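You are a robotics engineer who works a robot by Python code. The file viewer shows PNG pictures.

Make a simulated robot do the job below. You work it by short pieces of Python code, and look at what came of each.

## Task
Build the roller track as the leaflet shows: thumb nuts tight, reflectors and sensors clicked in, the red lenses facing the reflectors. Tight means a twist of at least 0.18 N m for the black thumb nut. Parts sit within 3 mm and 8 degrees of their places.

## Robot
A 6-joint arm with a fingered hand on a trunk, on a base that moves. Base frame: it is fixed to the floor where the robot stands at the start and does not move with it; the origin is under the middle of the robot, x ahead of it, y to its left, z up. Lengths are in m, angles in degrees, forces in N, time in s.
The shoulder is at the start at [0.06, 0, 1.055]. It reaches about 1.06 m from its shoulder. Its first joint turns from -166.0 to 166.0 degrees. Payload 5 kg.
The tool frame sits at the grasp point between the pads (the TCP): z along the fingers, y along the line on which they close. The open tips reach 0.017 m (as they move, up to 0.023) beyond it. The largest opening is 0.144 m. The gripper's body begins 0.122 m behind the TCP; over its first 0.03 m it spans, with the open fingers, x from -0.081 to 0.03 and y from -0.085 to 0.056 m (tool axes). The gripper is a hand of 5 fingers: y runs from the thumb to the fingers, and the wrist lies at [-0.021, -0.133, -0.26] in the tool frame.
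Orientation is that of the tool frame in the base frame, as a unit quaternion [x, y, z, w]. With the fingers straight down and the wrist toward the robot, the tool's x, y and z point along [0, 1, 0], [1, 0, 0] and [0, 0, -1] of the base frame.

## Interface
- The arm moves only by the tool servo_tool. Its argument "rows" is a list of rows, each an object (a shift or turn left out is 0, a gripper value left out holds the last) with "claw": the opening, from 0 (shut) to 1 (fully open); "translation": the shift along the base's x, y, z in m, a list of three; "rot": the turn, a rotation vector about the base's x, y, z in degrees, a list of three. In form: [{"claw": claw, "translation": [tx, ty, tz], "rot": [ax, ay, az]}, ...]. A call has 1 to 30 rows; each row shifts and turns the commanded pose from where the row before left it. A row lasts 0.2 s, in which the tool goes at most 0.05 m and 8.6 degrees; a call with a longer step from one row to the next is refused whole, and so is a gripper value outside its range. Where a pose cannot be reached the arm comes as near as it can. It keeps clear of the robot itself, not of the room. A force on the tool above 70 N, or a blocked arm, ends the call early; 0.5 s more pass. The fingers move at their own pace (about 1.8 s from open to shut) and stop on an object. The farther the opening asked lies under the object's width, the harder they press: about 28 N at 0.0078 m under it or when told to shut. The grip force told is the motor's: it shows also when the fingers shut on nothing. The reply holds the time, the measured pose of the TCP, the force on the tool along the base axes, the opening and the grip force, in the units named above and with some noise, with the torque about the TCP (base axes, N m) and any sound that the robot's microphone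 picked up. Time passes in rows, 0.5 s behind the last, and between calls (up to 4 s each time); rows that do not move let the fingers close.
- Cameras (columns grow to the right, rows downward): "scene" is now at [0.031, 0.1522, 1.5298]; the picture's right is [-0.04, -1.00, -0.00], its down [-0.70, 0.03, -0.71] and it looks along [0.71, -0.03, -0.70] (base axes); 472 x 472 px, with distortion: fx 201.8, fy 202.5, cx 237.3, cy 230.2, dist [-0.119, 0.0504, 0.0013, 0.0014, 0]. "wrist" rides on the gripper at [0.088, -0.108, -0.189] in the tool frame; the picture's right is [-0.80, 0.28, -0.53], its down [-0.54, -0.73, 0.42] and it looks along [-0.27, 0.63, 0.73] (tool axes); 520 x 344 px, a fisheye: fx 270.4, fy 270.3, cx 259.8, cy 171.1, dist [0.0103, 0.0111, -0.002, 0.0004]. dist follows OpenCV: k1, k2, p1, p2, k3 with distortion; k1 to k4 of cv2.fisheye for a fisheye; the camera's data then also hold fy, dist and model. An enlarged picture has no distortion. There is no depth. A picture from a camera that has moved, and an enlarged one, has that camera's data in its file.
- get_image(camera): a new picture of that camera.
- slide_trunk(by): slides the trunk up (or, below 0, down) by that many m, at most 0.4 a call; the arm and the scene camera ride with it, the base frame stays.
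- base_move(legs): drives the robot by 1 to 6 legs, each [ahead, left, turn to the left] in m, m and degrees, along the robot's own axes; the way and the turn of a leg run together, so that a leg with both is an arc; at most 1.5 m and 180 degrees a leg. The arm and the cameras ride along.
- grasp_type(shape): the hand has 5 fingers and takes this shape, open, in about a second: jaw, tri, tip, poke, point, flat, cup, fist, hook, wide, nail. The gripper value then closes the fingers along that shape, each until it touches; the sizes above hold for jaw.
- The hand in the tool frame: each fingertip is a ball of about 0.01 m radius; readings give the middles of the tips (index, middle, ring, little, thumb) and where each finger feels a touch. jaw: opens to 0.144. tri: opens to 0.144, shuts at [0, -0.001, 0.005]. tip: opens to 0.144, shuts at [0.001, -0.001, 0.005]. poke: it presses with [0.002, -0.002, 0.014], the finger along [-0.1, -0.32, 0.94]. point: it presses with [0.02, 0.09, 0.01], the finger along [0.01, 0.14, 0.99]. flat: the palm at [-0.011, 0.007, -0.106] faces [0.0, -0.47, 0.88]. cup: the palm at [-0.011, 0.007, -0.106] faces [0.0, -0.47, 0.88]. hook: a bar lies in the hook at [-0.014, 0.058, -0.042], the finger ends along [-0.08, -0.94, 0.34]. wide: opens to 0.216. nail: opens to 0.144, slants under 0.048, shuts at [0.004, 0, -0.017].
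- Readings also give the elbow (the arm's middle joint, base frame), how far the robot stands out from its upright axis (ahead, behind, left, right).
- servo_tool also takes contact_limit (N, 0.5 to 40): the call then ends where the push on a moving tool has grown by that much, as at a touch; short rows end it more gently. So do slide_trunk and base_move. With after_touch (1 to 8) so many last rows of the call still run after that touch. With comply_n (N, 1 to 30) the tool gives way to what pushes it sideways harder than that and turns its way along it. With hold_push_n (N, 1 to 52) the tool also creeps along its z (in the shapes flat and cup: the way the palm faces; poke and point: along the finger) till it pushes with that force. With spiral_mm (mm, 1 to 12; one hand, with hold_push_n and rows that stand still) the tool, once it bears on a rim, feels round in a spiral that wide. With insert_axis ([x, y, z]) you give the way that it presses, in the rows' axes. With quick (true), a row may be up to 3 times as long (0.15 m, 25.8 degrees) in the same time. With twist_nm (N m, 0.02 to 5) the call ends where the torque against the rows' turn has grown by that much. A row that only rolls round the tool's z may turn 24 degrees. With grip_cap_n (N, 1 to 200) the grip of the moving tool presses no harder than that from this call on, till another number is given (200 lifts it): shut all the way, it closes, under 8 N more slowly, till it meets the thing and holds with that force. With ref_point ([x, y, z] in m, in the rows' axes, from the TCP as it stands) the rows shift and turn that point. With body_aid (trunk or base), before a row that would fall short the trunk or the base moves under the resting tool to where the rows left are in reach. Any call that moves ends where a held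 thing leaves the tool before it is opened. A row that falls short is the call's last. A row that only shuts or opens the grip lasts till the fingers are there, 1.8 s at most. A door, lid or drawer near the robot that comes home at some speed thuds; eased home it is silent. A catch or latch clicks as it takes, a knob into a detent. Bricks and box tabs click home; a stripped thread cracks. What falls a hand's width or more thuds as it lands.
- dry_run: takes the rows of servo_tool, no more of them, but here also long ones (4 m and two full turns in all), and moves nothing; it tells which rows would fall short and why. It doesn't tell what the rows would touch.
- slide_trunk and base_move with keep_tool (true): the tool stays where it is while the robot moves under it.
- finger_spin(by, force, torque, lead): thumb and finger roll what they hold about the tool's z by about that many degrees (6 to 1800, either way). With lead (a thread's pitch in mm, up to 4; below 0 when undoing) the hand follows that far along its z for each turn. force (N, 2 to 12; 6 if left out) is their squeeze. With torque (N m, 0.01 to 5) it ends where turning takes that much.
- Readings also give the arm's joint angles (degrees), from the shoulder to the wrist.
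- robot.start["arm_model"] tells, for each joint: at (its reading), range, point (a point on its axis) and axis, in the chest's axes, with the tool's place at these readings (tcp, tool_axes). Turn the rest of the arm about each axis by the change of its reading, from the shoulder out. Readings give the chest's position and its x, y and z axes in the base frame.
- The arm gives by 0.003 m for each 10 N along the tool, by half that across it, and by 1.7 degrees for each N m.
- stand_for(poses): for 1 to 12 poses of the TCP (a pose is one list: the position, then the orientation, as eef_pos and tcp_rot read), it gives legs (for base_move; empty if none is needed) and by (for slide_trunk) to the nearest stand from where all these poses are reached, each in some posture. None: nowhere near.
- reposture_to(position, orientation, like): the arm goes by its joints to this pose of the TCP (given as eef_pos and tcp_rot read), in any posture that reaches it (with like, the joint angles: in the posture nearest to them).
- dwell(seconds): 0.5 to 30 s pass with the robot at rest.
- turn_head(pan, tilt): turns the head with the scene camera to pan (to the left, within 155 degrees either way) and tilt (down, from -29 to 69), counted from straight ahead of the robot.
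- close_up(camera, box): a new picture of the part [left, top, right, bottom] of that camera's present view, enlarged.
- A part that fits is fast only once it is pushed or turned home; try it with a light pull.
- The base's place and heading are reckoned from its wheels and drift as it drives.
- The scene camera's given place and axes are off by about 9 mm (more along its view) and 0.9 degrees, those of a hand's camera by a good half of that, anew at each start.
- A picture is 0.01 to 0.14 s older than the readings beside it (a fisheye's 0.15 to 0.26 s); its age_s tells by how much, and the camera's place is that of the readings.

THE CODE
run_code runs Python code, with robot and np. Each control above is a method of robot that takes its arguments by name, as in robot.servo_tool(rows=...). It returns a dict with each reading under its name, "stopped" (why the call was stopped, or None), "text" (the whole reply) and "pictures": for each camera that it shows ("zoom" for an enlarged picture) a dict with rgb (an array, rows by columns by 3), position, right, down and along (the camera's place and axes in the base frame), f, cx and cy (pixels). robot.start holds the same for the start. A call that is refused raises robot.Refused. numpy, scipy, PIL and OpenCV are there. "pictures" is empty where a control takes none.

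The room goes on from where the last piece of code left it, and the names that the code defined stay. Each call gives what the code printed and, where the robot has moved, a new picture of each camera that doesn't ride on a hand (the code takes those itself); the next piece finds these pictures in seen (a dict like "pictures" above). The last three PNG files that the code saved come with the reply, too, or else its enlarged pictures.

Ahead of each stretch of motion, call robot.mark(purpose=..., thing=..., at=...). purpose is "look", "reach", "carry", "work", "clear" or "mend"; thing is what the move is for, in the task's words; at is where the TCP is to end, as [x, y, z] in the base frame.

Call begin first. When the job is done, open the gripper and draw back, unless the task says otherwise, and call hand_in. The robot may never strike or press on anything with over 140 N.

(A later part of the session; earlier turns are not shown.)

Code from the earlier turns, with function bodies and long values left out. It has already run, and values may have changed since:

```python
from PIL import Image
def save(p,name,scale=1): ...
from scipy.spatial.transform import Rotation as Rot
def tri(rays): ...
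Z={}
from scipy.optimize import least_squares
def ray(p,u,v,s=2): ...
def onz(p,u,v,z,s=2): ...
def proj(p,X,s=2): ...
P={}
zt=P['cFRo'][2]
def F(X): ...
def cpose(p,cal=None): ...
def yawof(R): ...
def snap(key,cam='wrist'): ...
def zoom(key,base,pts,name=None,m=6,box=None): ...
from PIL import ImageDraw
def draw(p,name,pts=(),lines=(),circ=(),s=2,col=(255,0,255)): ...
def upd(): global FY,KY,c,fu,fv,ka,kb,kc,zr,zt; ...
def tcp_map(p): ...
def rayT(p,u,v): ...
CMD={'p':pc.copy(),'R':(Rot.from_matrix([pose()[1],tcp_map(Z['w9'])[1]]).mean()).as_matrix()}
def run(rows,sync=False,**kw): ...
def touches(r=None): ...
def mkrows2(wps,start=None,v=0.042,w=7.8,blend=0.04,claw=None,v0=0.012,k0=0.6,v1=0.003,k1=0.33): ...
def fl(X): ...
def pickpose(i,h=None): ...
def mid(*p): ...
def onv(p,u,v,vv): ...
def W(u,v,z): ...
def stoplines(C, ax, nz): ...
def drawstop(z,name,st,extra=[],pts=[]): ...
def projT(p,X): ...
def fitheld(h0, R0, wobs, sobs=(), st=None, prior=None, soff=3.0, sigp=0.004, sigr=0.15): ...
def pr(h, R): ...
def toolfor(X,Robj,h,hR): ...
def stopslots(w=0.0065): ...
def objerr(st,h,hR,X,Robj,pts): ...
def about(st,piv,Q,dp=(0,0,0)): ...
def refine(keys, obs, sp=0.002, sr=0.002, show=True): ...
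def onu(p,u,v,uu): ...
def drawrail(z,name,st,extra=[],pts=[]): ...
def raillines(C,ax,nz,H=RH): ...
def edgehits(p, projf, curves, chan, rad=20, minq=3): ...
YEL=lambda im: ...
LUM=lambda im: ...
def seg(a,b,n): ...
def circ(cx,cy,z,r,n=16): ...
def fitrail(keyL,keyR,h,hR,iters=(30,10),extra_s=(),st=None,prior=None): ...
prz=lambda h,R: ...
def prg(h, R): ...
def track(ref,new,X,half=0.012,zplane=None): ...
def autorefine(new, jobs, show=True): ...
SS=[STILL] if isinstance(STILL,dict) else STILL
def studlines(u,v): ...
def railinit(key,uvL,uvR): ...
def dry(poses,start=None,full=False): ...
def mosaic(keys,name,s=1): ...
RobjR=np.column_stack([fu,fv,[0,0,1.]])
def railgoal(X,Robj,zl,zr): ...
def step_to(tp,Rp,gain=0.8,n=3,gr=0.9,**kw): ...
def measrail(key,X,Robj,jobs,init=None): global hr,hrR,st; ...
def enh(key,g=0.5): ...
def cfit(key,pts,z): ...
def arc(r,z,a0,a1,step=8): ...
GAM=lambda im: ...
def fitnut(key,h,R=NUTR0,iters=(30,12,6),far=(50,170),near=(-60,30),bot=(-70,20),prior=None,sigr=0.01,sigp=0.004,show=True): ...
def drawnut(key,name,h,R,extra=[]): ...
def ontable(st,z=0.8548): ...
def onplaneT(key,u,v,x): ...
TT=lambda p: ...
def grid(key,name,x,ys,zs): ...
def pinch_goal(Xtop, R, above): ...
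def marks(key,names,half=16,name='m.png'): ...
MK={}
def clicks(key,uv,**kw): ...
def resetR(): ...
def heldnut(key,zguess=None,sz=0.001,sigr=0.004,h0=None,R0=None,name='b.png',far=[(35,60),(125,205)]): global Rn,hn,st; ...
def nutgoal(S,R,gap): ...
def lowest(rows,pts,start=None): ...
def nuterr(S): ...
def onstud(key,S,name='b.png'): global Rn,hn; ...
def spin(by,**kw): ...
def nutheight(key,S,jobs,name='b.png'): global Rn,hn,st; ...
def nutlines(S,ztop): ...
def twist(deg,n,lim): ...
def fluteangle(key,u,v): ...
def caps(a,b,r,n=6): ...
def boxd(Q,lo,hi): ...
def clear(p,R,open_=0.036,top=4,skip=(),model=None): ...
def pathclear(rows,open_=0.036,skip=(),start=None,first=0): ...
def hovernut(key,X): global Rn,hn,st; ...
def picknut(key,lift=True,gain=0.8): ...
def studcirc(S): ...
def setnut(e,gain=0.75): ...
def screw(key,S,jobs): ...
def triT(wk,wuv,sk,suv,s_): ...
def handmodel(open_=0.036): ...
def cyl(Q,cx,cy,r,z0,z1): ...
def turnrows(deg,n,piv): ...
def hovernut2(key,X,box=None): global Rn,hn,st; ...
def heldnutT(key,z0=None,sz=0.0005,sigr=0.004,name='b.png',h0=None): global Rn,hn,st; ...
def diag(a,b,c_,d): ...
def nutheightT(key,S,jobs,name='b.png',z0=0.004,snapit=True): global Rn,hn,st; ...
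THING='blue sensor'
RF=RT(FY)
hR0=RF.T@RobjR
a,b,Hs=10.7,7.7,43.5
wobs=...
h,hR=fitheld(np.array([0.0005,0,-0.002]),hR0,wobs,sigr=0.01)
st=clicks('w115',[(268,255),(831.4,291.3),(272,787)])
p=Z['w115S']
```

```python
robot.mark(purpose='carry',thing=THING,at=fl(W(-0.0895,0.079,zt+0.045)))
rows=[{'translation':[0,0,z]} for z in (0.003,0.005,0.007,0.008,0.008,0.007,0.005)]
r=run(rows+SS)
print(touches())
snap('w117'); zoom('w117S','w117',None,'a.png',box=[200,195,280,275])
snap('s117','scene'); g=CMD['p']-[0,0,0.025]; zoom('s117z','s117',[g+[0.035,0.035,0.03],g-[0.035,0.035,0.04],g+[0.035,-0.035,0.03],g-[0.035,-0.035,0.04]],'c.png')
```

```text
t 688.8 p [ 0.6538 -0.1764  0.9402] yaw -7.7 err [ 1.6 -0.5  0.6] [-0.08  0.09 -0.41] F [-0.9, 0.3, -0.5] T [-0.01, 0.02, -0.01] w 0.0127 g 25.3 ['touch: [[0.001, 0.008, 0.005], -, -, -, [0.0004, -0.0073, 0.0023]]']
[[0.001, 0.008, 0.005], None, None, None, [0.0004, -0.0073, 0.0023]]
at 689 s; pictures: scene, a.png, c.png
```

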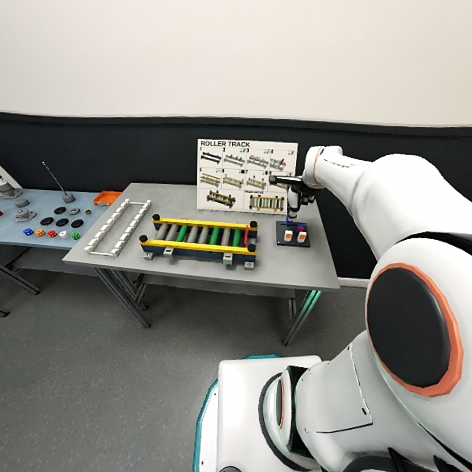

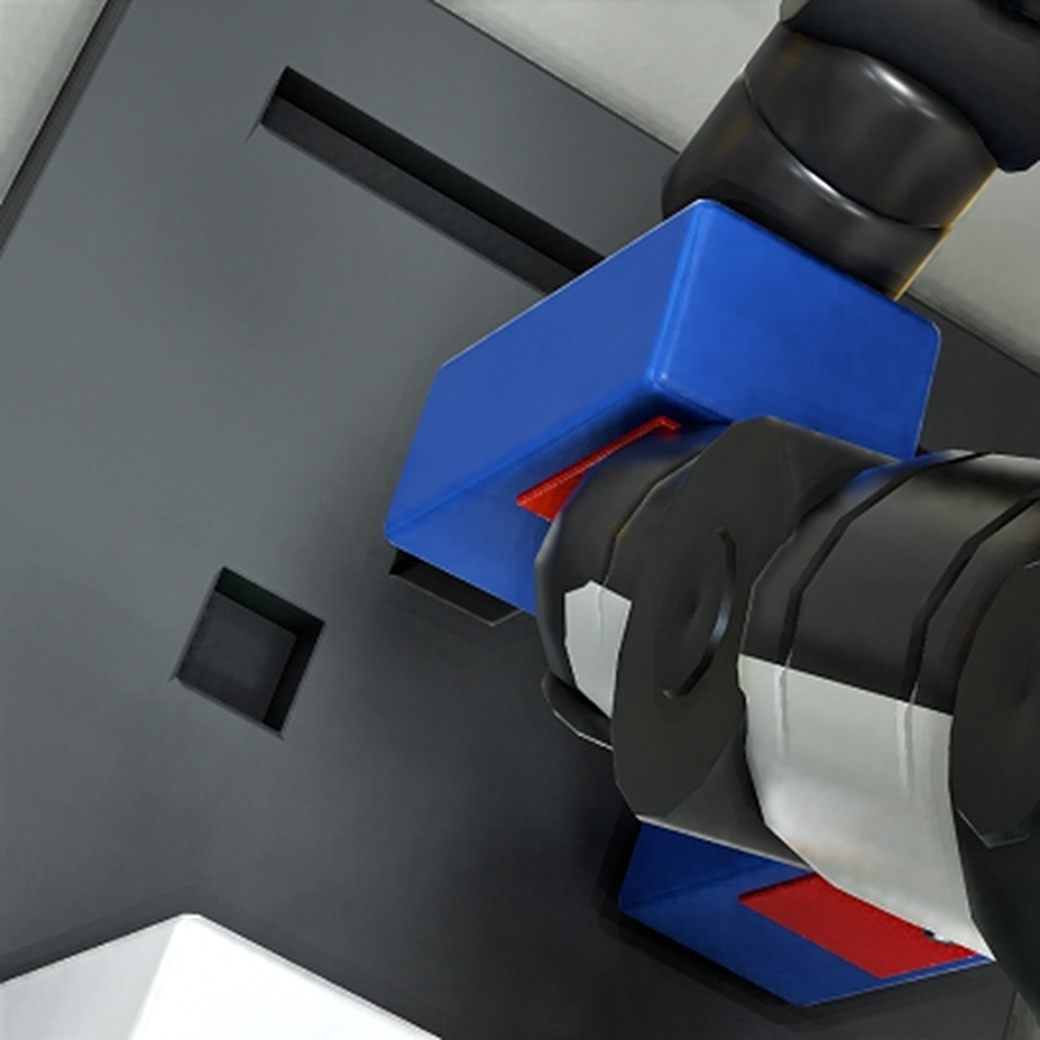

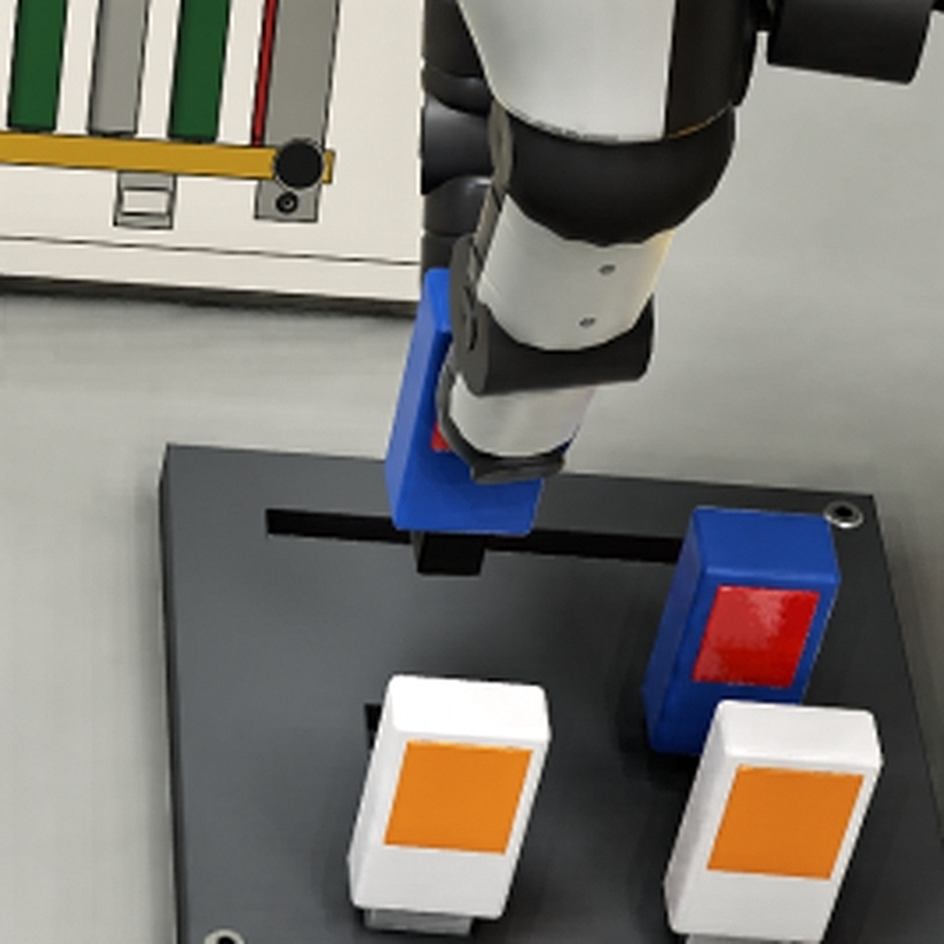

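```python
from scipy.ndimage import gaussian_filter,map_coordinates
def boxedges(a,b,H,r):
    A,B=a-r,b-r; T,Bo=-r,-H+r
    return {'vBL':((-A,B,T),(-A,B,Bo)),'botL':((-A,B,Bo),(-A,-B,Bo)),'botF':((-A,-B,Bo),(A,-B,Bo)),'topB':((-A,B,T),(A,B,T)),'topR':((A,B,T),(A,-B,T)),'vFR':((A,-B,T),(A,-B,Bo))}
def silhits(p,pf,dims,use,chan,rad=14,minq=4):
    # pf: model mm -> pixels ; returns (edge name,u,v)
    I=gaussian_filter(chan(np.asarray(p['rgb']).astype(float)),0.8); E=boxedges(*dims); cen=pf(np.array([[0,0,-dims[2]/2]]))[0]; out=[]
    sc=np.linalg.norm(np.diff(pf(np.array([[0,0,0],[1.,0,0]])),axis=0))
    for k,(t0,t1) in use.items():
        a,b=pf(np.array(E[k],float)); t=(b-a)/np.linalg.norm(b-a); n=np.array([t[1],-t[0]]); n*=np.sign(n@((a+b)/2-cen))
        for q in np.linspace(t0,t1,7):
            m=a+(b-a)*q+n*sc*dims[3]; s=np.arange(-rad,rad+.01,0.5)
            prof=np.mean([map_coordinates(I,[((m+t*w)[1]+n[1]*s+.5)/2-.5,((m+t*w)[0]+n[0]*s+.5)/2-.5],order=1) for w in(-4,0,4)],0)
            g=-np.gradient(prof)*4; j=np.argmax(g)
            if g[j]<minq or j<3 or j>len(s)-4: continue
            w=np.clip(g[max(0,j-5):j+6]-0.5*g[j],0,None); sj=(w*s[max(0,j-5):j+6]).sum()/w.sum(); out.append((k,*(m+n*sj)))
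    return out
def silres(hits,rayf,T,dims):
    # distance (mm) of each pixel's ray from the inner edge, less the radius
    E=boxedges(*dims); cen=T(np.array([0,0,-dims[2]/2])); out=[]
    for k,u,v in hits:
        o,d=rayf(u,v); A,B=T(np.array(E[k][0],float)),T(np.array(E[k][1],float)); n=np.cross(d,B-A); n/=np.linalg.norm(n); n*=np.sign(n@((A+B)/2-cen))
        out.append(n@(o-A)*1000-dims[3])
    return np.array(out)
BLUE=lambda im: im[...,2]-0.5*(im[...,0]+im[...,1])
dims=[11,7.5,44,1.0]
X0=W(0.315,0.1005,0.899)
HS={}
for k,use in [('w114S',dict(vBL=(.1,.9),botL=(.1,.9),botF=(.1,.9),topB=(.1,.9),topR=(.05,.35))),('w115S',dict(vBL=(.1,.9),botL=(.1,.9),botF=(.05,.55),topB=(.1,.9),topR=(.1,.9)))]:
    HS[k]=silhits(Z[k],lambda M:proj(Z[k],X0+M/1000@RobjR.T),dims,use,BLUE); print(k,len(HS[k]))
def f(x):
    R=Rot.from_rotvec(x[6:9]).as_matrix()@RobjR; dm=[x[3],x[4],x[5],1.0]; out=[]
    for i,k in enumerate(HS):
        X=X0+x[:3]/1000+(x[9:12]/1000 if i==0 else 0)
        out+=list(silres(HS[k],lambda u,v:ray(Z[k],u,v),lambda m:X+R@m/1000,dm)/0.1)
    return np.r_[out,x[6:9]/0.004,x[2]/0.3,x[9:12]/0.5]
s=least_squares(f,np.r_[0,0,0,11,7.5,44,0,0,0,0,0,0],loss='soft_l1'); print(np.round(s.x,3),np.degrees(s.x[6:9]),np.round(s.fun,1))
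```

```text
w114S 35
w115S 35
[ 0.019  0.091  0.007 10.808  7.785 41.827  0.     0.001  0.002 -0.041 -0.166 -0.124] [0.0011 0.0352 0.1097] [-0.1 -0.   0.  -0.1  0.  -0.1  0.1 -0.1  0.1  0.1 -0.  -0.1 -0.1 -0.2 -0.  -0.2 -0.  -0.1  0.2 -0.  -0.1 -0.1 -0.1 -0.2 -0.1 -0.1 -0.   0.5 -0.2  0.  -0.
 -0.  -0.  -0.  -0.  -0.   0.1  0.   0.1 -0.  -0.2  0.1  0.2  0.2 -0.1  0.2  0.1 -0.1 -0.4 -0.9  0.   0.   0.1  0.2  0.3  0.3  0.1  0.   0.1 -0.  -0.  -0.
  0.1 -0.4 -0.2  0.   0.   0.   0.2  0.7  0.   0.2  0.5  0.  -0.1 -0.3 -0.2]
at 689 s; pictures: none, as the robot has not moved
```

```python
def f(x):
    R=Rot.from_rotvec(x[6:9]).as_matrix()@RobjR; dm=[11,8,x[5],x[4]]; out=[]
    for i,k in enumerate(HS):
        X=X0+x[:3]/1000+(x[9:12]/1000 if i==0 else 0)
        out+=list(silres(HS[k],lambda u,v:ray(Z[k],u,v),lambda m:X+R@m/1000,dm)/0.1)
    return np.r_[out,x[6:9]/0.004,x[2]/1.5,x[9:12]/0.5,x[3]]
s=least_squares(f,np.r_[0,0,0,0,1.2,42,0,0,0,0,0,0],loss='soft_l1'); print(np.round(s.x,3),np.degrees(s.x[6:9]),np.round(np.std(s.fun),2))
DS=[11,8,s.x[5],s.x[4]]
def heldbox(key,h0,hR0,dims,use,chan,iters=2,rad=22,extra=None,sigp=0.003):
    h,hR=h0,hR0; p=Z[key]
    for it in range(iters):
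        hits=silhits(p,lambda M:projT(p,h+M/1000@hR.T),dims,use,chan,rad=rad if it==0 else 10)
        def f(x):
            R=Rot.from_rotvec(x[3:]).as_matrix()@hR0; X=h0+x[:3]
            o=np.r_[silres(hits,lambda u,v:rayT(p,u,v),lambda m:X+R@m/1000,dims)/0.05,x[:3]/sigp,x[3:]/0.1]
            return o if extra is None else np.r_[o,extra(X,R)]
        s=least_squares(f,np.zeros(6),x_scale=0.001,loss='soft_l1'); h=h0+s.x[:3]; hR=Rot.from_rotvec(s.x[3:]).as_matrix()@hR0
    sd=np.sqrt(np.diag(np.linalg.inv(s.jac.T@s.jac)))
    print(key,len(hits),'rms',np.round(np.std(s.fun[:len(hits)])*0.05,3),'h',np.round(h*1000,2),'rot',np.round(np.degrees(Rot.from_matrix(hR@(RF.T@RobjR).T).as_rotvec()),2),'sd',np.round(sd[:3]*1000,2),np.round(np.degrees(sd[3:]),2))
    return h,hR
useS=dict(vBL=(.1,.9),botL=(.1,.9),botF=(.05,.5),topB=(.1,.9),topR=(.05,.55))
st=tcp_map(Z['w115']); h0=st[1].T@(X0+s.x[:3]/1000-st[0]); print(h0*1000)
heldbox('w115S',h0,hR0,DS,useS,BLUE)
heldbox('w116S',h0,hR0,DS,useS,BLUE)
h,hR=heldbox('w117S',h0,hR0,DS,useS,BLUE)
zoom('w117P','w117',None,'a.png',box=[222,228,250,256])
zoom('s117P','s117',[CMD['p']+[0.012,0.012,-0.03],CMD['p']-[0.012,0.012,0.06]],'c.png',m=2)
```

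```text
[ 0.058  0.043  0.062  0.     1.68  42.015 -0.     0.001  0.002  0.008 -0.214 -0.249] [-0.0112  0.0368  0.1153] 0.21
[ 0.3501  0.4692 -0.5932]
w115S 35 rms 0.012 h [ 0.3   0.55 -0.49] rot [-0.27 -0.17  0.01] sd [0.17 0.21 0.31] [0.12 0.11 0.19]
w116S 35 rms 0.017 h [ 0.52  0.22 -3.36] rot [ 0.61 -0.43 -2.04] sd [0.16 0.21 0.3 ] [0.13 0.12 0.2 ]
w117S 35 rms 0.019 h [ 0.7   0.12 -3.55] rot [ 0.98 -0.34 -2.66] sd [0.16 0.21 0.3 ] [0.13 0.12 0.2 ]
at 689 s; pictures: a.png, c.png
```

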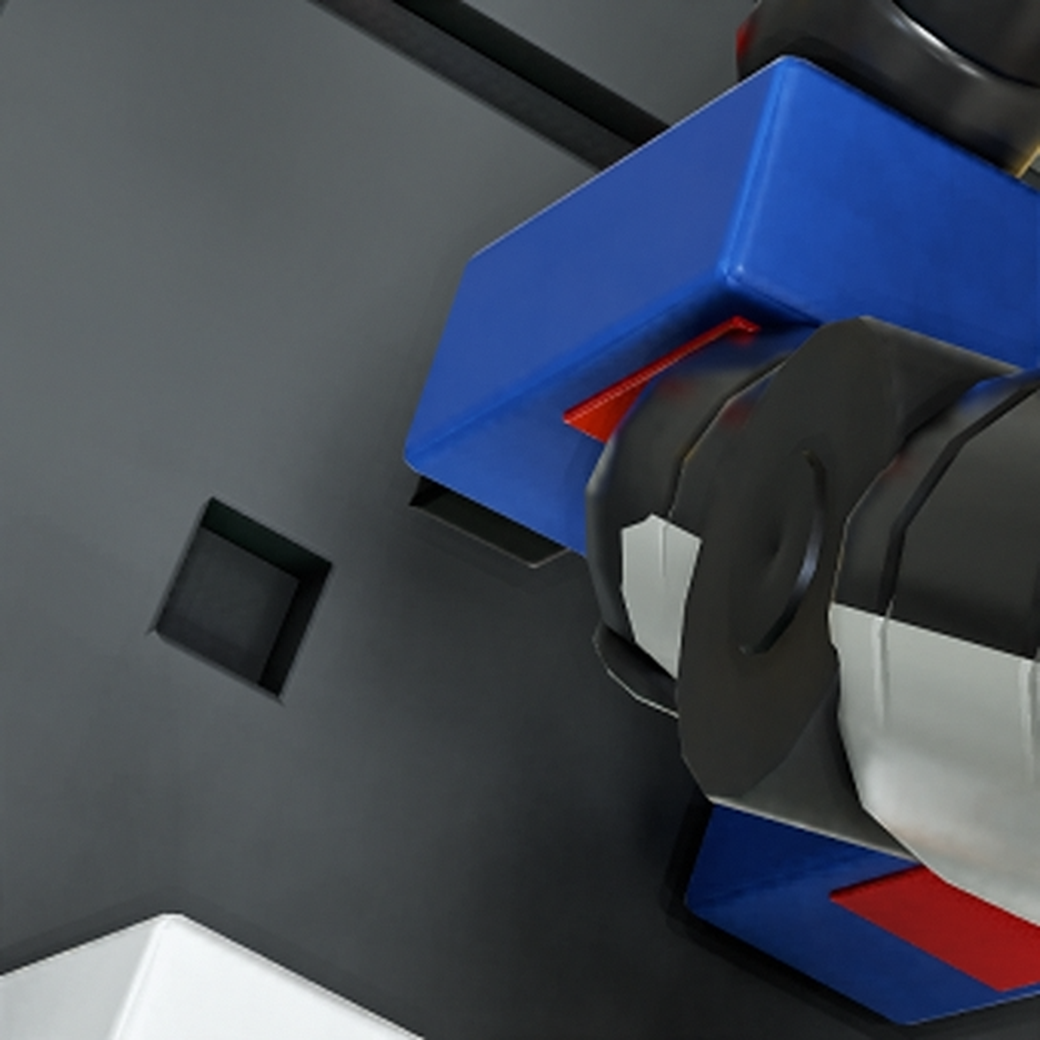

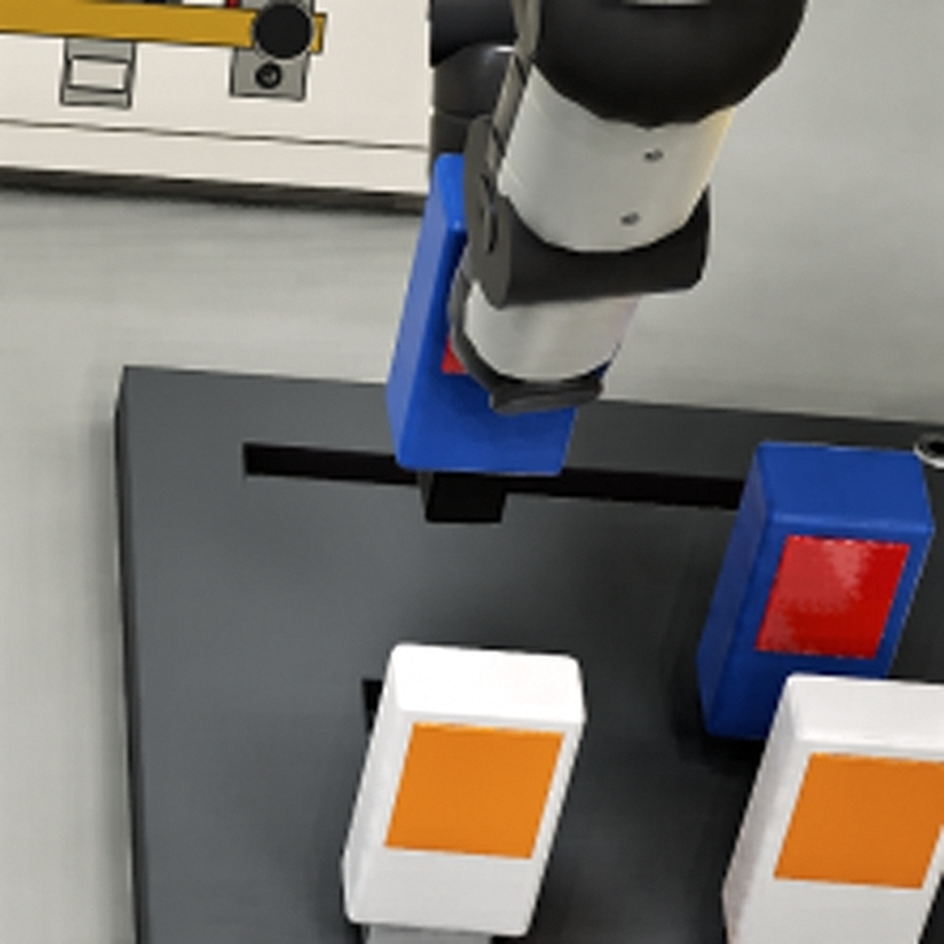

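```python
p=enh('w117P',0.6)
im=Image.fromarray(p['rgb']).resize((1040,1040),Image.LANCZOS); d=ImageDraw.Draw(im)
for s_,L in [(5,14)]:
    M=np.array([(-s_,s_,-42-L),(-s_,-s_,-42-L),(s_,-s_,-42-L),(s_,-s_,-42)],float); uv=projT(Z['w117P'],h+M/1000@hR.T); print(uv)
    for q in uv: d.ellipse([q[0]-1,q[1]-1,q[0]+1,q[1]+1],fill=(255,0,255))
im.crop((360,420,620,620)).resize((1040,800),Image.LANCZOS).save('a.png')
def f(x):
    M=np.array([(-x[0],-x[0],-42-x[1]),(x[0],-x[0],-42-x[1])]); return (projT(Z['w117P'],h+M/1000@hR.T)-[[410,506],[533,567]]).ravel()
s=least_squares(f,[5,12]); print(s.x,s.fun)
```

```text
[[432.3707 385.489 ]
 [387.2402 517.7049]
 [511.9354 579.369 ]
 [610.5738 529.8661]]
[ 4.9173 10.8143] [-0.4176 -0.5004  0.0365 -0.195 ]
at 689 s; pictures: a.png
```

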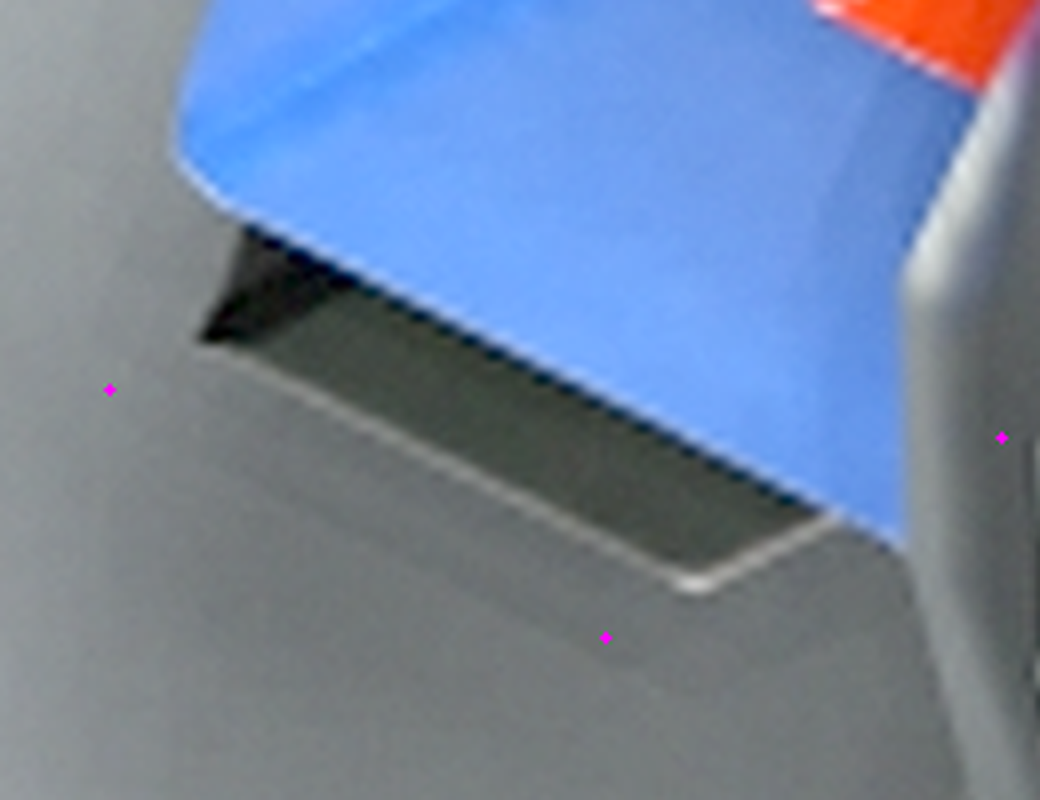

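```python
print(F(P['sockBL']),F(P['sockBR']))
XT=np.array(P['sockBL'])+[0,0,0.053+0.010]
tp,Rp=toolfor(XT,RobjR,h,hR)
wps=[(W(0.300,0.100,zt+0.075),None),(W(-0.03,0.090,zt+0.078),Rp),(tp,Rp)]
rows=mkrows2(wps,blend=0.05)
print(len(rows),pathclear(rows,skip=('senL',)),dry([(tp,Rp)]))
robot.mark(purpose='carry',thing=THING,at=fl(tp-[0,0,0.021]))
r=run(rows+SS)
print(touches())
snap('w118'); save(Z['w118'],'b.png',2); zoom('w118S','w118',None,'a.png',box=[200,195,280,275])
snap('s118','scene'); g=np.array(P['sockBL'])+[0,0,0.02]; zoom('s118z','s118',[g+[0.035,0.035,0.03],g-[0.035,0.035,0.03],g+[0.035,-0.035,0.03],g-[0.035,-0.035,0.03]],'c.png')
```

```text
[-90.0021  78.8229   0.3184] [109.9732  78.7593   0.0882]
17 (50.8, 'railB', 16) every row is in reach
t 692.7 p [0.6866 0.2287 0.9604] yaw -10.7 err [0.5 0.7 0.2] [ 0.07  0.19 -0.36] F [0.2, 1.0, 0.1] T [0.01, 0.02, 0.0] w 0.0127 g 24.7 ['touch: [[0.0005, 0.0082, 0.0052], -, -, -, [0.0017, -0.0077, 0.004]]']
[[0.0005, 0.0082, 0.0052], None, None, None, [0.0017, -0.0077, 0.004]]
at 693 s; pictures: scene, b.png, a.png, c.png
```

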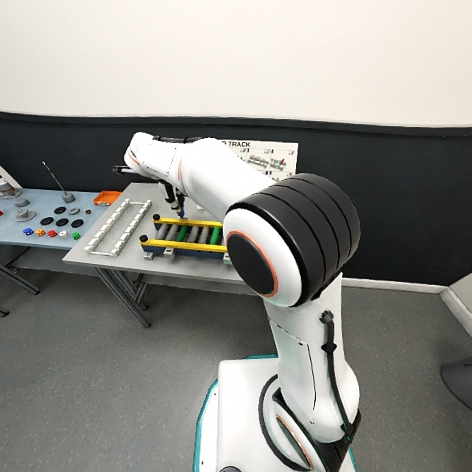

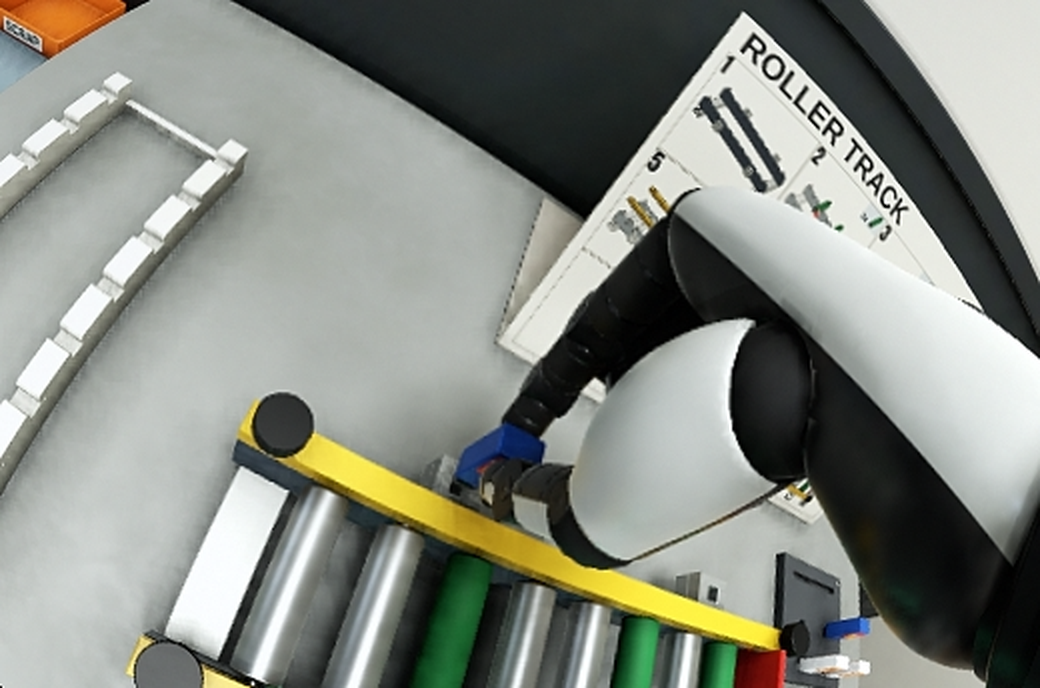

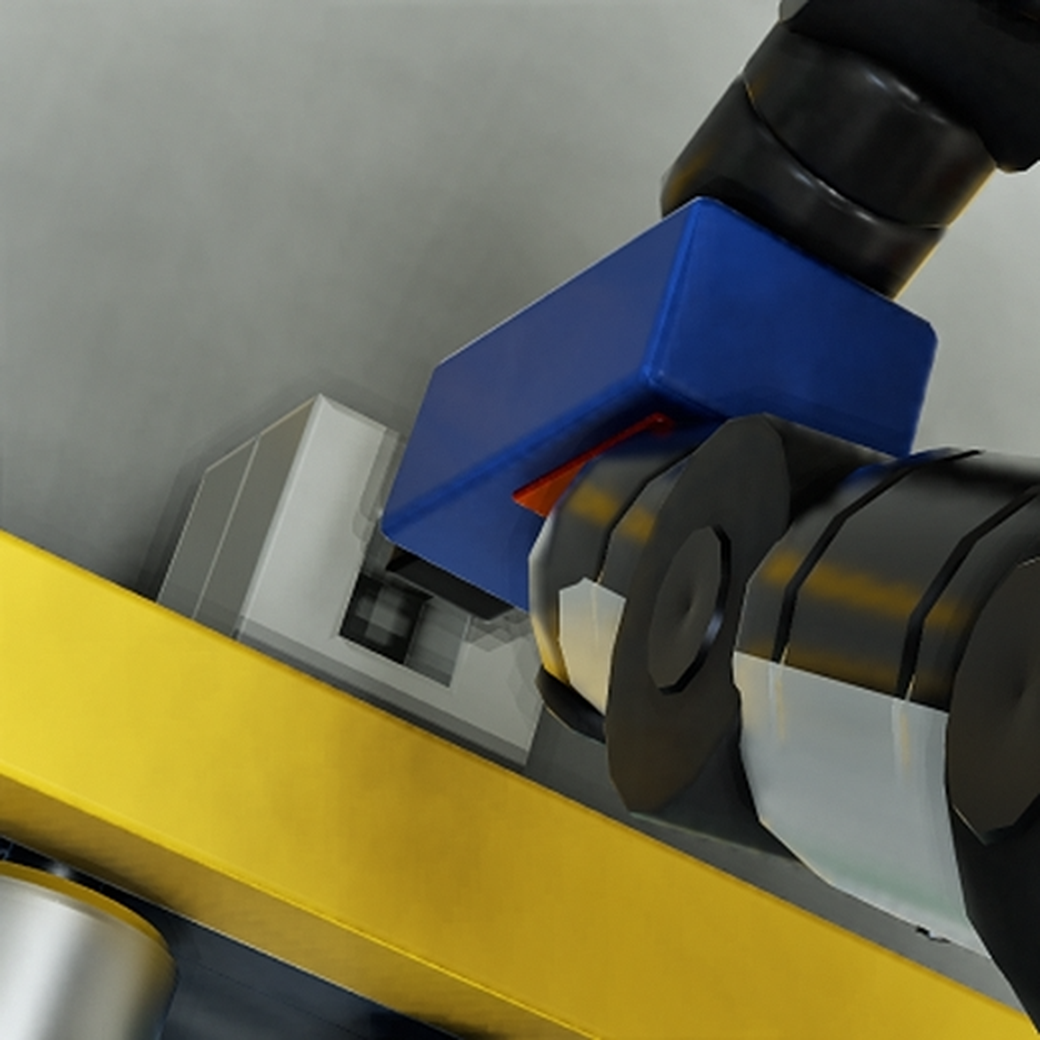

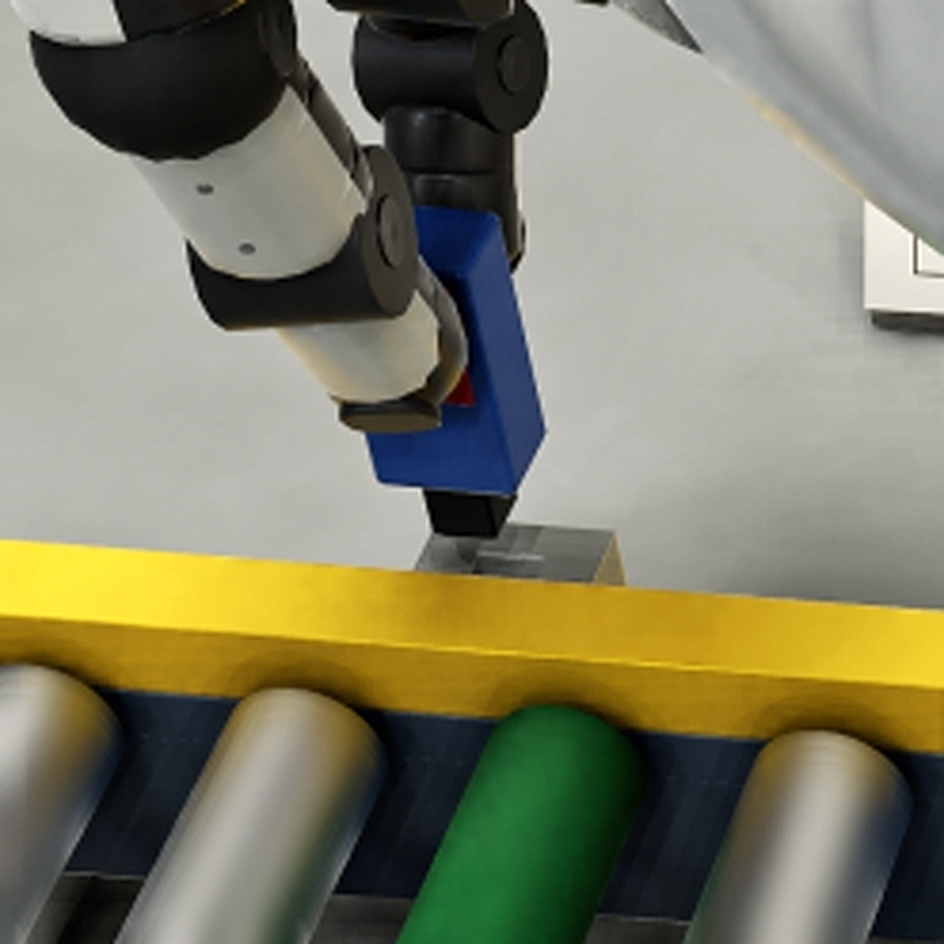

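```python
h,hR=heldbox('w118S',h,hR,DS,useS,BLUE)
marks('w118',['cBLi','sockBR','trayscrew','cFLi'])
zoom('w118P','w118',None,None,box=[216,230,248,262]); save(enh('w118P',0.8),'a.png',2)
```

```text
w118S 35 rms 0.035 h [ 0.93  0.11 -3.43] rot [ 0.87 -0.28 -1.89] sd [0.17 0.23 0.31] [0.15 0.12 0.21]
0 cBLi [269.8 260.2]
1 sockBR [259.4 253.2]
2 trayscrew [269.2 333.3]
3 cFLi [286.1 246.4]
at 693 s; pictures: m.png, a.png
```

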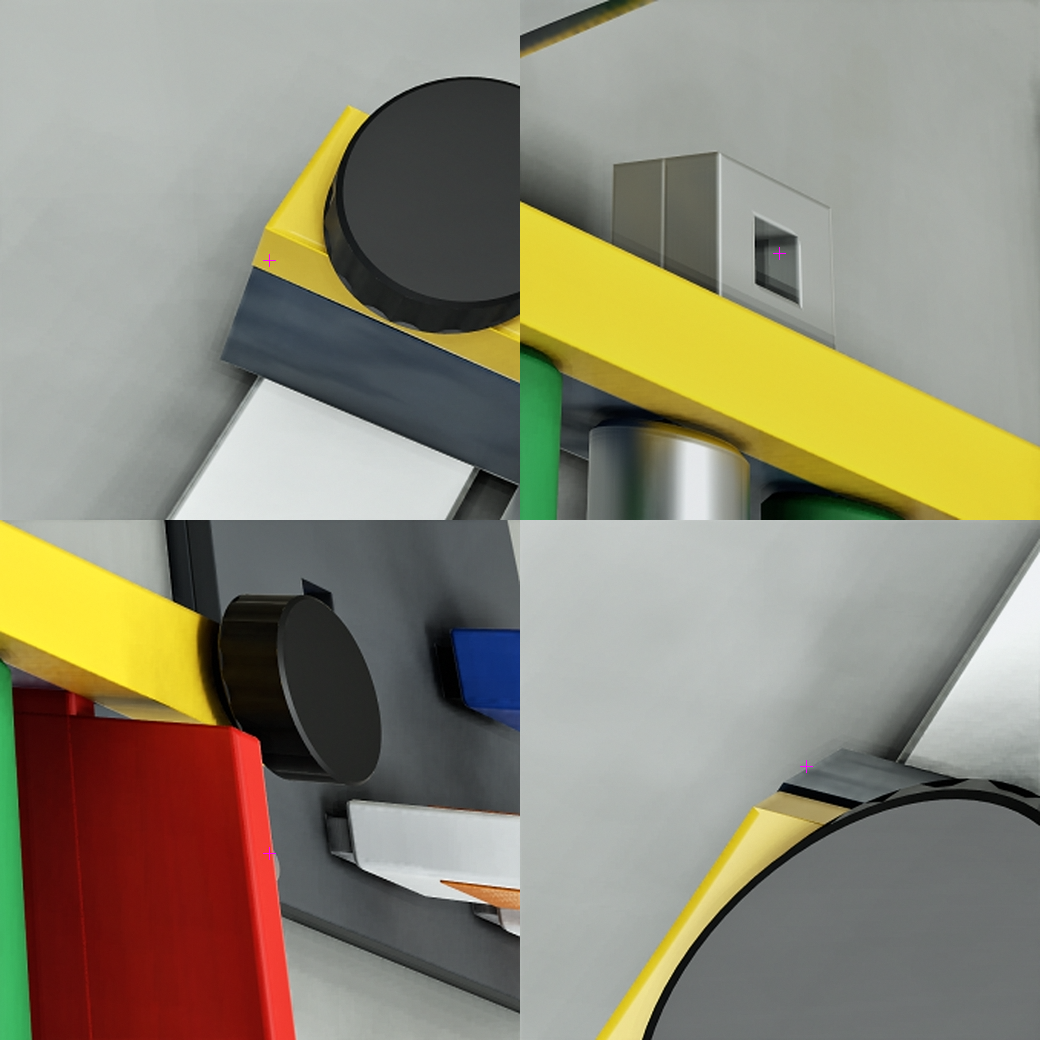

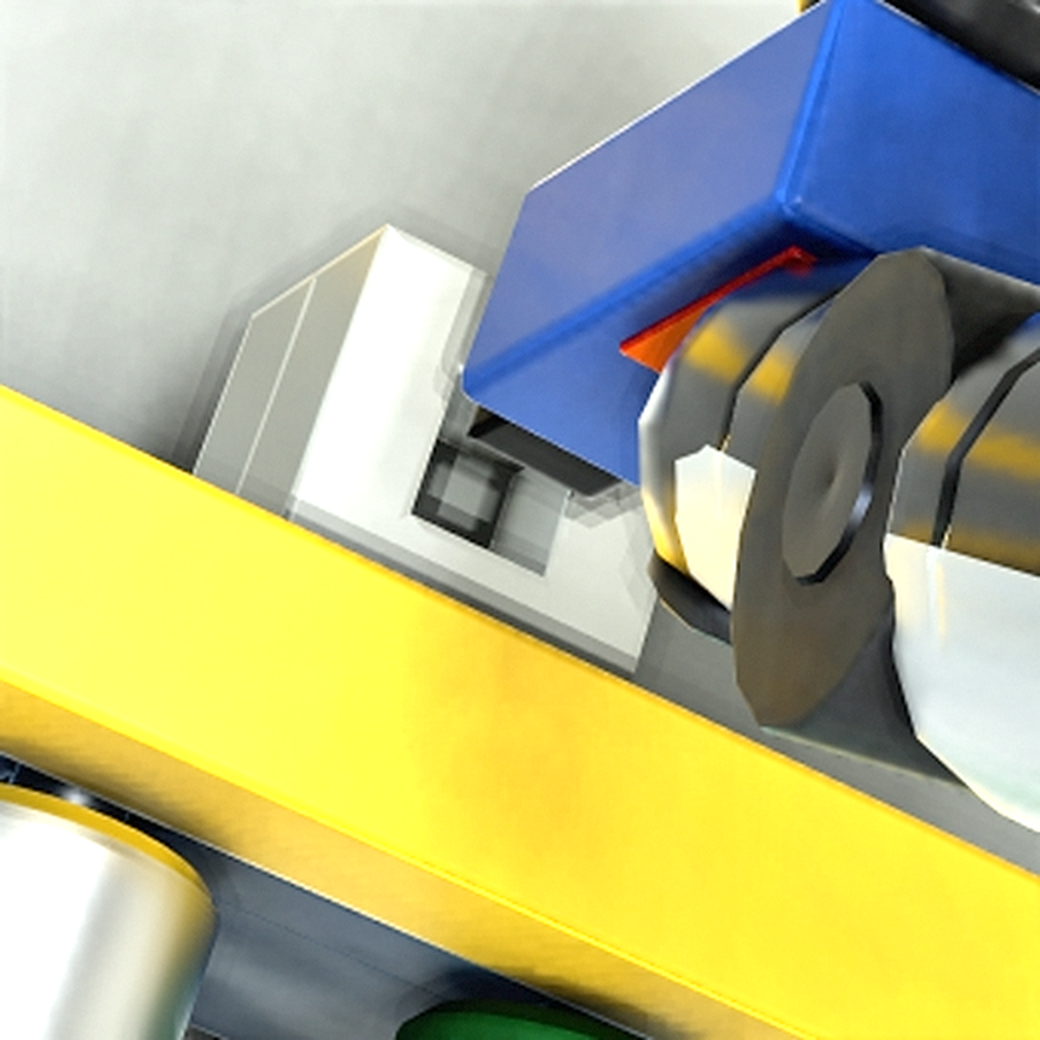

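```python
def clickobs(key,uv):
    n=Z[MK[key][0][0]]['rgb'].shape[0]; o=[]
    for i,q in enumerate(uv):
        if q is None: continue
        k,nm=MK[key][i]; o.append((k,nm,2*(q[0]-n*(i%2))+0.5,2*(q[1]-n*(i//2))+0.5))
    return o
ob=clickobs('w118',[(252,265),(778,261),None,(778,790)])
refine('w118',ob); st=tcp_map(Z['w118']); print(F(st[0]))
p=Z['w118P']
for q in [(413,513),(545,575),(388,224),(289,518),(636,671),(437,440),(570,492)]: print(q,F(onz(p,*q,zt)))
PL=[(0,0,-53),(-5,-5,-53),(5,-5,-53),(0,0,0)]
for m in PL: print(m,F(st[0]+st[1]@(h+hR@(np.array(m)/1000))))
print(projT(p,h+np.array([(-4.9,-4.9,-52.8),(4.9,-4.9,-52.8)])/1000@hR.T))
```

```text
adj [-0.14  0.04 -0.06] [ 1.8 -0.5 -1.2] res [ 3.2  3.3  0.3 -1.7 -2.6 -1.6]
[-90.9456  80.9334  58.8735]
(413, 513) [-95.3959  73.5566   0.    ]
(545, 575) [-84.7406  73.6131   0.    ]
(388, 224) [-104.0802   91.7409    0.    ]
(289, 518) [-103.6652   69.56      0.    ]
(636, 671) [-76.1124  70.2199   0.    ]
(437, 440) [-95.4328  78.9909   0.    ]
(570, 492) [-84.7941  79.8061   0.    ]
(0, 0, -53) [-91.8898  80.9082   9.3087]
(-5, -5, -53) [-97.0013  76.0223   9.3261]
(5, -5, -53) [-87.0038  75.7968   9.3185]
(0, 0, 0) [-91.8462  81.0516  62.3085]
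[[467.0849 435.8768]
 [589.4521 498.8274]]
at 693 s; pictures: none, as the robot has not moved
```

```python
HB=W(-0.09007,0.07885,zt)
tp,Rp=toolfor(HB+[0,0,0.053+0.003],RobjR,h,hR)
r=step_to(tp,Rp,gain=0.85,n=3)
def lookS(n,box=(216,228,248,260),sock=None,use=None,chan=None,dims=None,lm=()):
    global h,hR
    k='w%d'%n; snap(k); zoom(k+'S',k,None,None,box=[200,195,280,275])
    h,hR=heldbox(k+'S',h,hR,dims or DS,use or useS,chan or BLUE)
    zoom(k+'P',k,None,None,box=list(box)); save(enh(k+'P',0.8),'a.png',2)
    s='s%d'%n; snap(s,'scene'); g=np.array(sock)+[0,0,0.01]; zoom(s+'z',s,[g+0.015,g-0.015],None,m=2); save(enh(s+'z',0.8),'c.png',2)
lookS(119,sock=HB)
st=autorefine('w119',[('w118_m0','cBLi',0.008),('w118_m1','sockBR',0.012),('w118P',W(-0.104,0.092,zt),0.005)])
print(F(st[0]))
```

```text
step [-2.  -1.3 -6.3] [-0.06 -0.13  1.16]
t 693.7 p [0.6845 0.2265 0.9534] yaw -10.0 err [ 0.5 -0.3 -0.5] [-0.16 -0.06 -0.79] F [-0.5, -0.4, -0.4] T [0.01, 0.0, 0.01] w 0.0127 g 25.3 ['touch: [[0.0011, 0.0082, 0.0046], -, -, -, [0.0011, -0.009, 0.0037]]']
w119S 35 rms 0.038 h [ 0.8   0.29 -3.2 ] rot [ 0.99 -0.21 -1.87] sd [0.19 0.24 0.34] [0.15 0.13 0.21]
adj [ 0.03 -0.01 -0.07] [ 2.1  2.1 -0.6] res [ 0.3 -0.4  0.2  0.2 -0.5  0.2]
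[-88.7658  78.6557  53.8354]
at 694 s; pictures: scene, a.png, c.png
```

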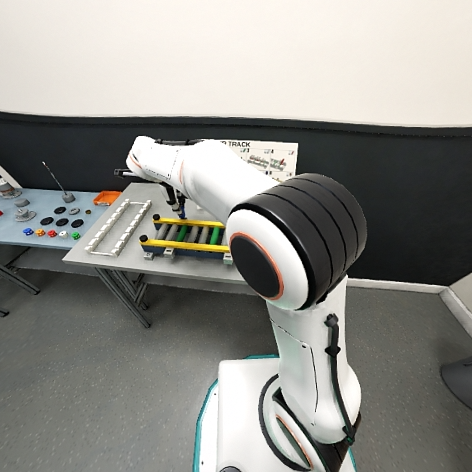

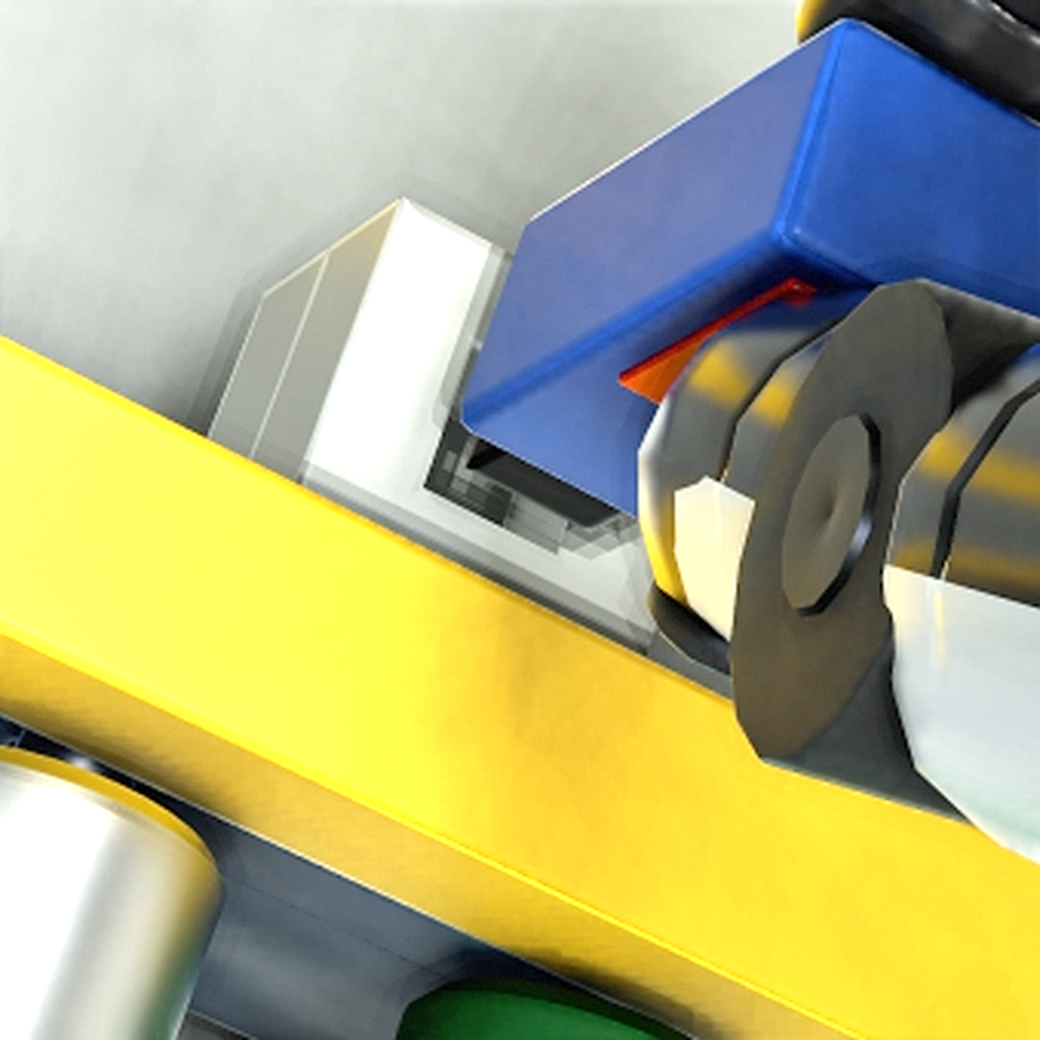

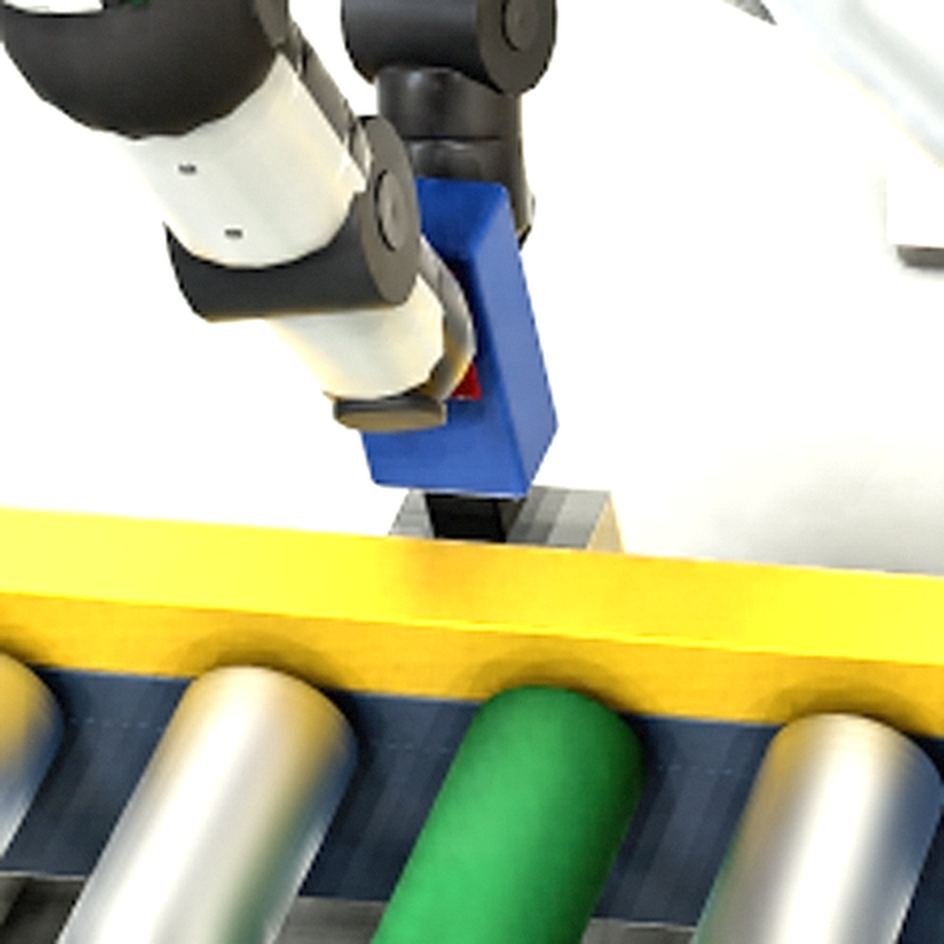

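```python
p=Z['w119P']
for q in [(424,486),(557,551),(402,198)]: print(q,F(onz(p,*q,zt)))
for m in PL: print(m,F(st[0]+st[1]@(h+hR@(np.array(m)/1000))))
print(projT(p,h+np.array([(-4.9,-4.9,-52.8),(4.9,-4.9,-52.8)])/1000@hR.T))
ps=Z['s119z']
T=lambda m: st[0]+st[1]@(h+hR@(np.array(m,float)/1000))
print('blk',proj(ps,W(-0.076,0.092,zt)),proj(ps,W(-0.104,0.092,zt)),proj(ps,W(-0.076,0.082,zt)),proj(ps,W(-0.104,0.082,zt)))
for m in [(-10.5,-7.5,-41.5),(10.3,-7.3,-41.7),(10.5,7.5,-41.3),(-5,-5,-53),(5,-5,-53),(10.3,7.3,-0.5)]: print(m,proj(ps,T(m)))
print('rail',proj(ps,W(-0.09,0.064,zt+0.014)),proj(ps,W(-0.09,0.048,zt)))
draw(enh('s119z',0.8),'c.png',lines=[[W(-0.104,0.064,zt),W(-0.104,0.092,zt),W(-0.076,0.092,zt),W(-0.076,0.064,zt)],[T(m) for m in [(-11,-8,0),(-11,-8,-42),(11,-8,-42),(11,8,-42),(11,8,0),(-11,8,0)]],[T(m) for m in [(-5,-5,-42),(-5,-5,-53),(5,-5,-53),(5,5,-53),(5,5,-42)]],[W(-0.15,0.064,zt+0.014),W(-0.03,0.064,zt+0.014)]]);
print(F(cpose(ps)[0]),F(cpose(p)[0]))
```

```text
(424, 486) [-95.5039  73.5595   0.    ]
(557, 551) [-84.8477  73.672    0.    ]
(402, 198) [-104.1184   91.6339    0.    ]
(0, 0, -53) [-89.6746  79.0628   4.0428]
(-5, -5, -53) [-94.7082  74.0966   4.0421]
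(5, -5, -53) [-84.7084  74.0292   4.015 ]
(0, 0, 0) [-89.5325  78.9104  57.0424]
[[466.0001 467.5054]
 [588.1699 530.4787]]
blk [613.4154 485.551 ] [416.5437 470.8733] [592.3678 532.7413] [393.7498 517.7967]
(-10.5, -7.5, -41.5) [373.6965 482.355 ]
(10.3, -7.3, -41.7) [525.1854 494.8066]
(10.5, 7.5, -41.3) [559.41   421.8492]
(-5, -5, -53) [435.9255 538.086 ]
(5, -5, -53) [507.5063 543.9732]
(10.3, 7.3, -0.5) [502.0653 182.6858]
rail [432.2198 533.6575] [415.2717 691.9235]
[ 183.3542 -479.9903  509.6169] [-178.9863  -30.3184  239.5171]
at 694 s; pictures: c.png
```

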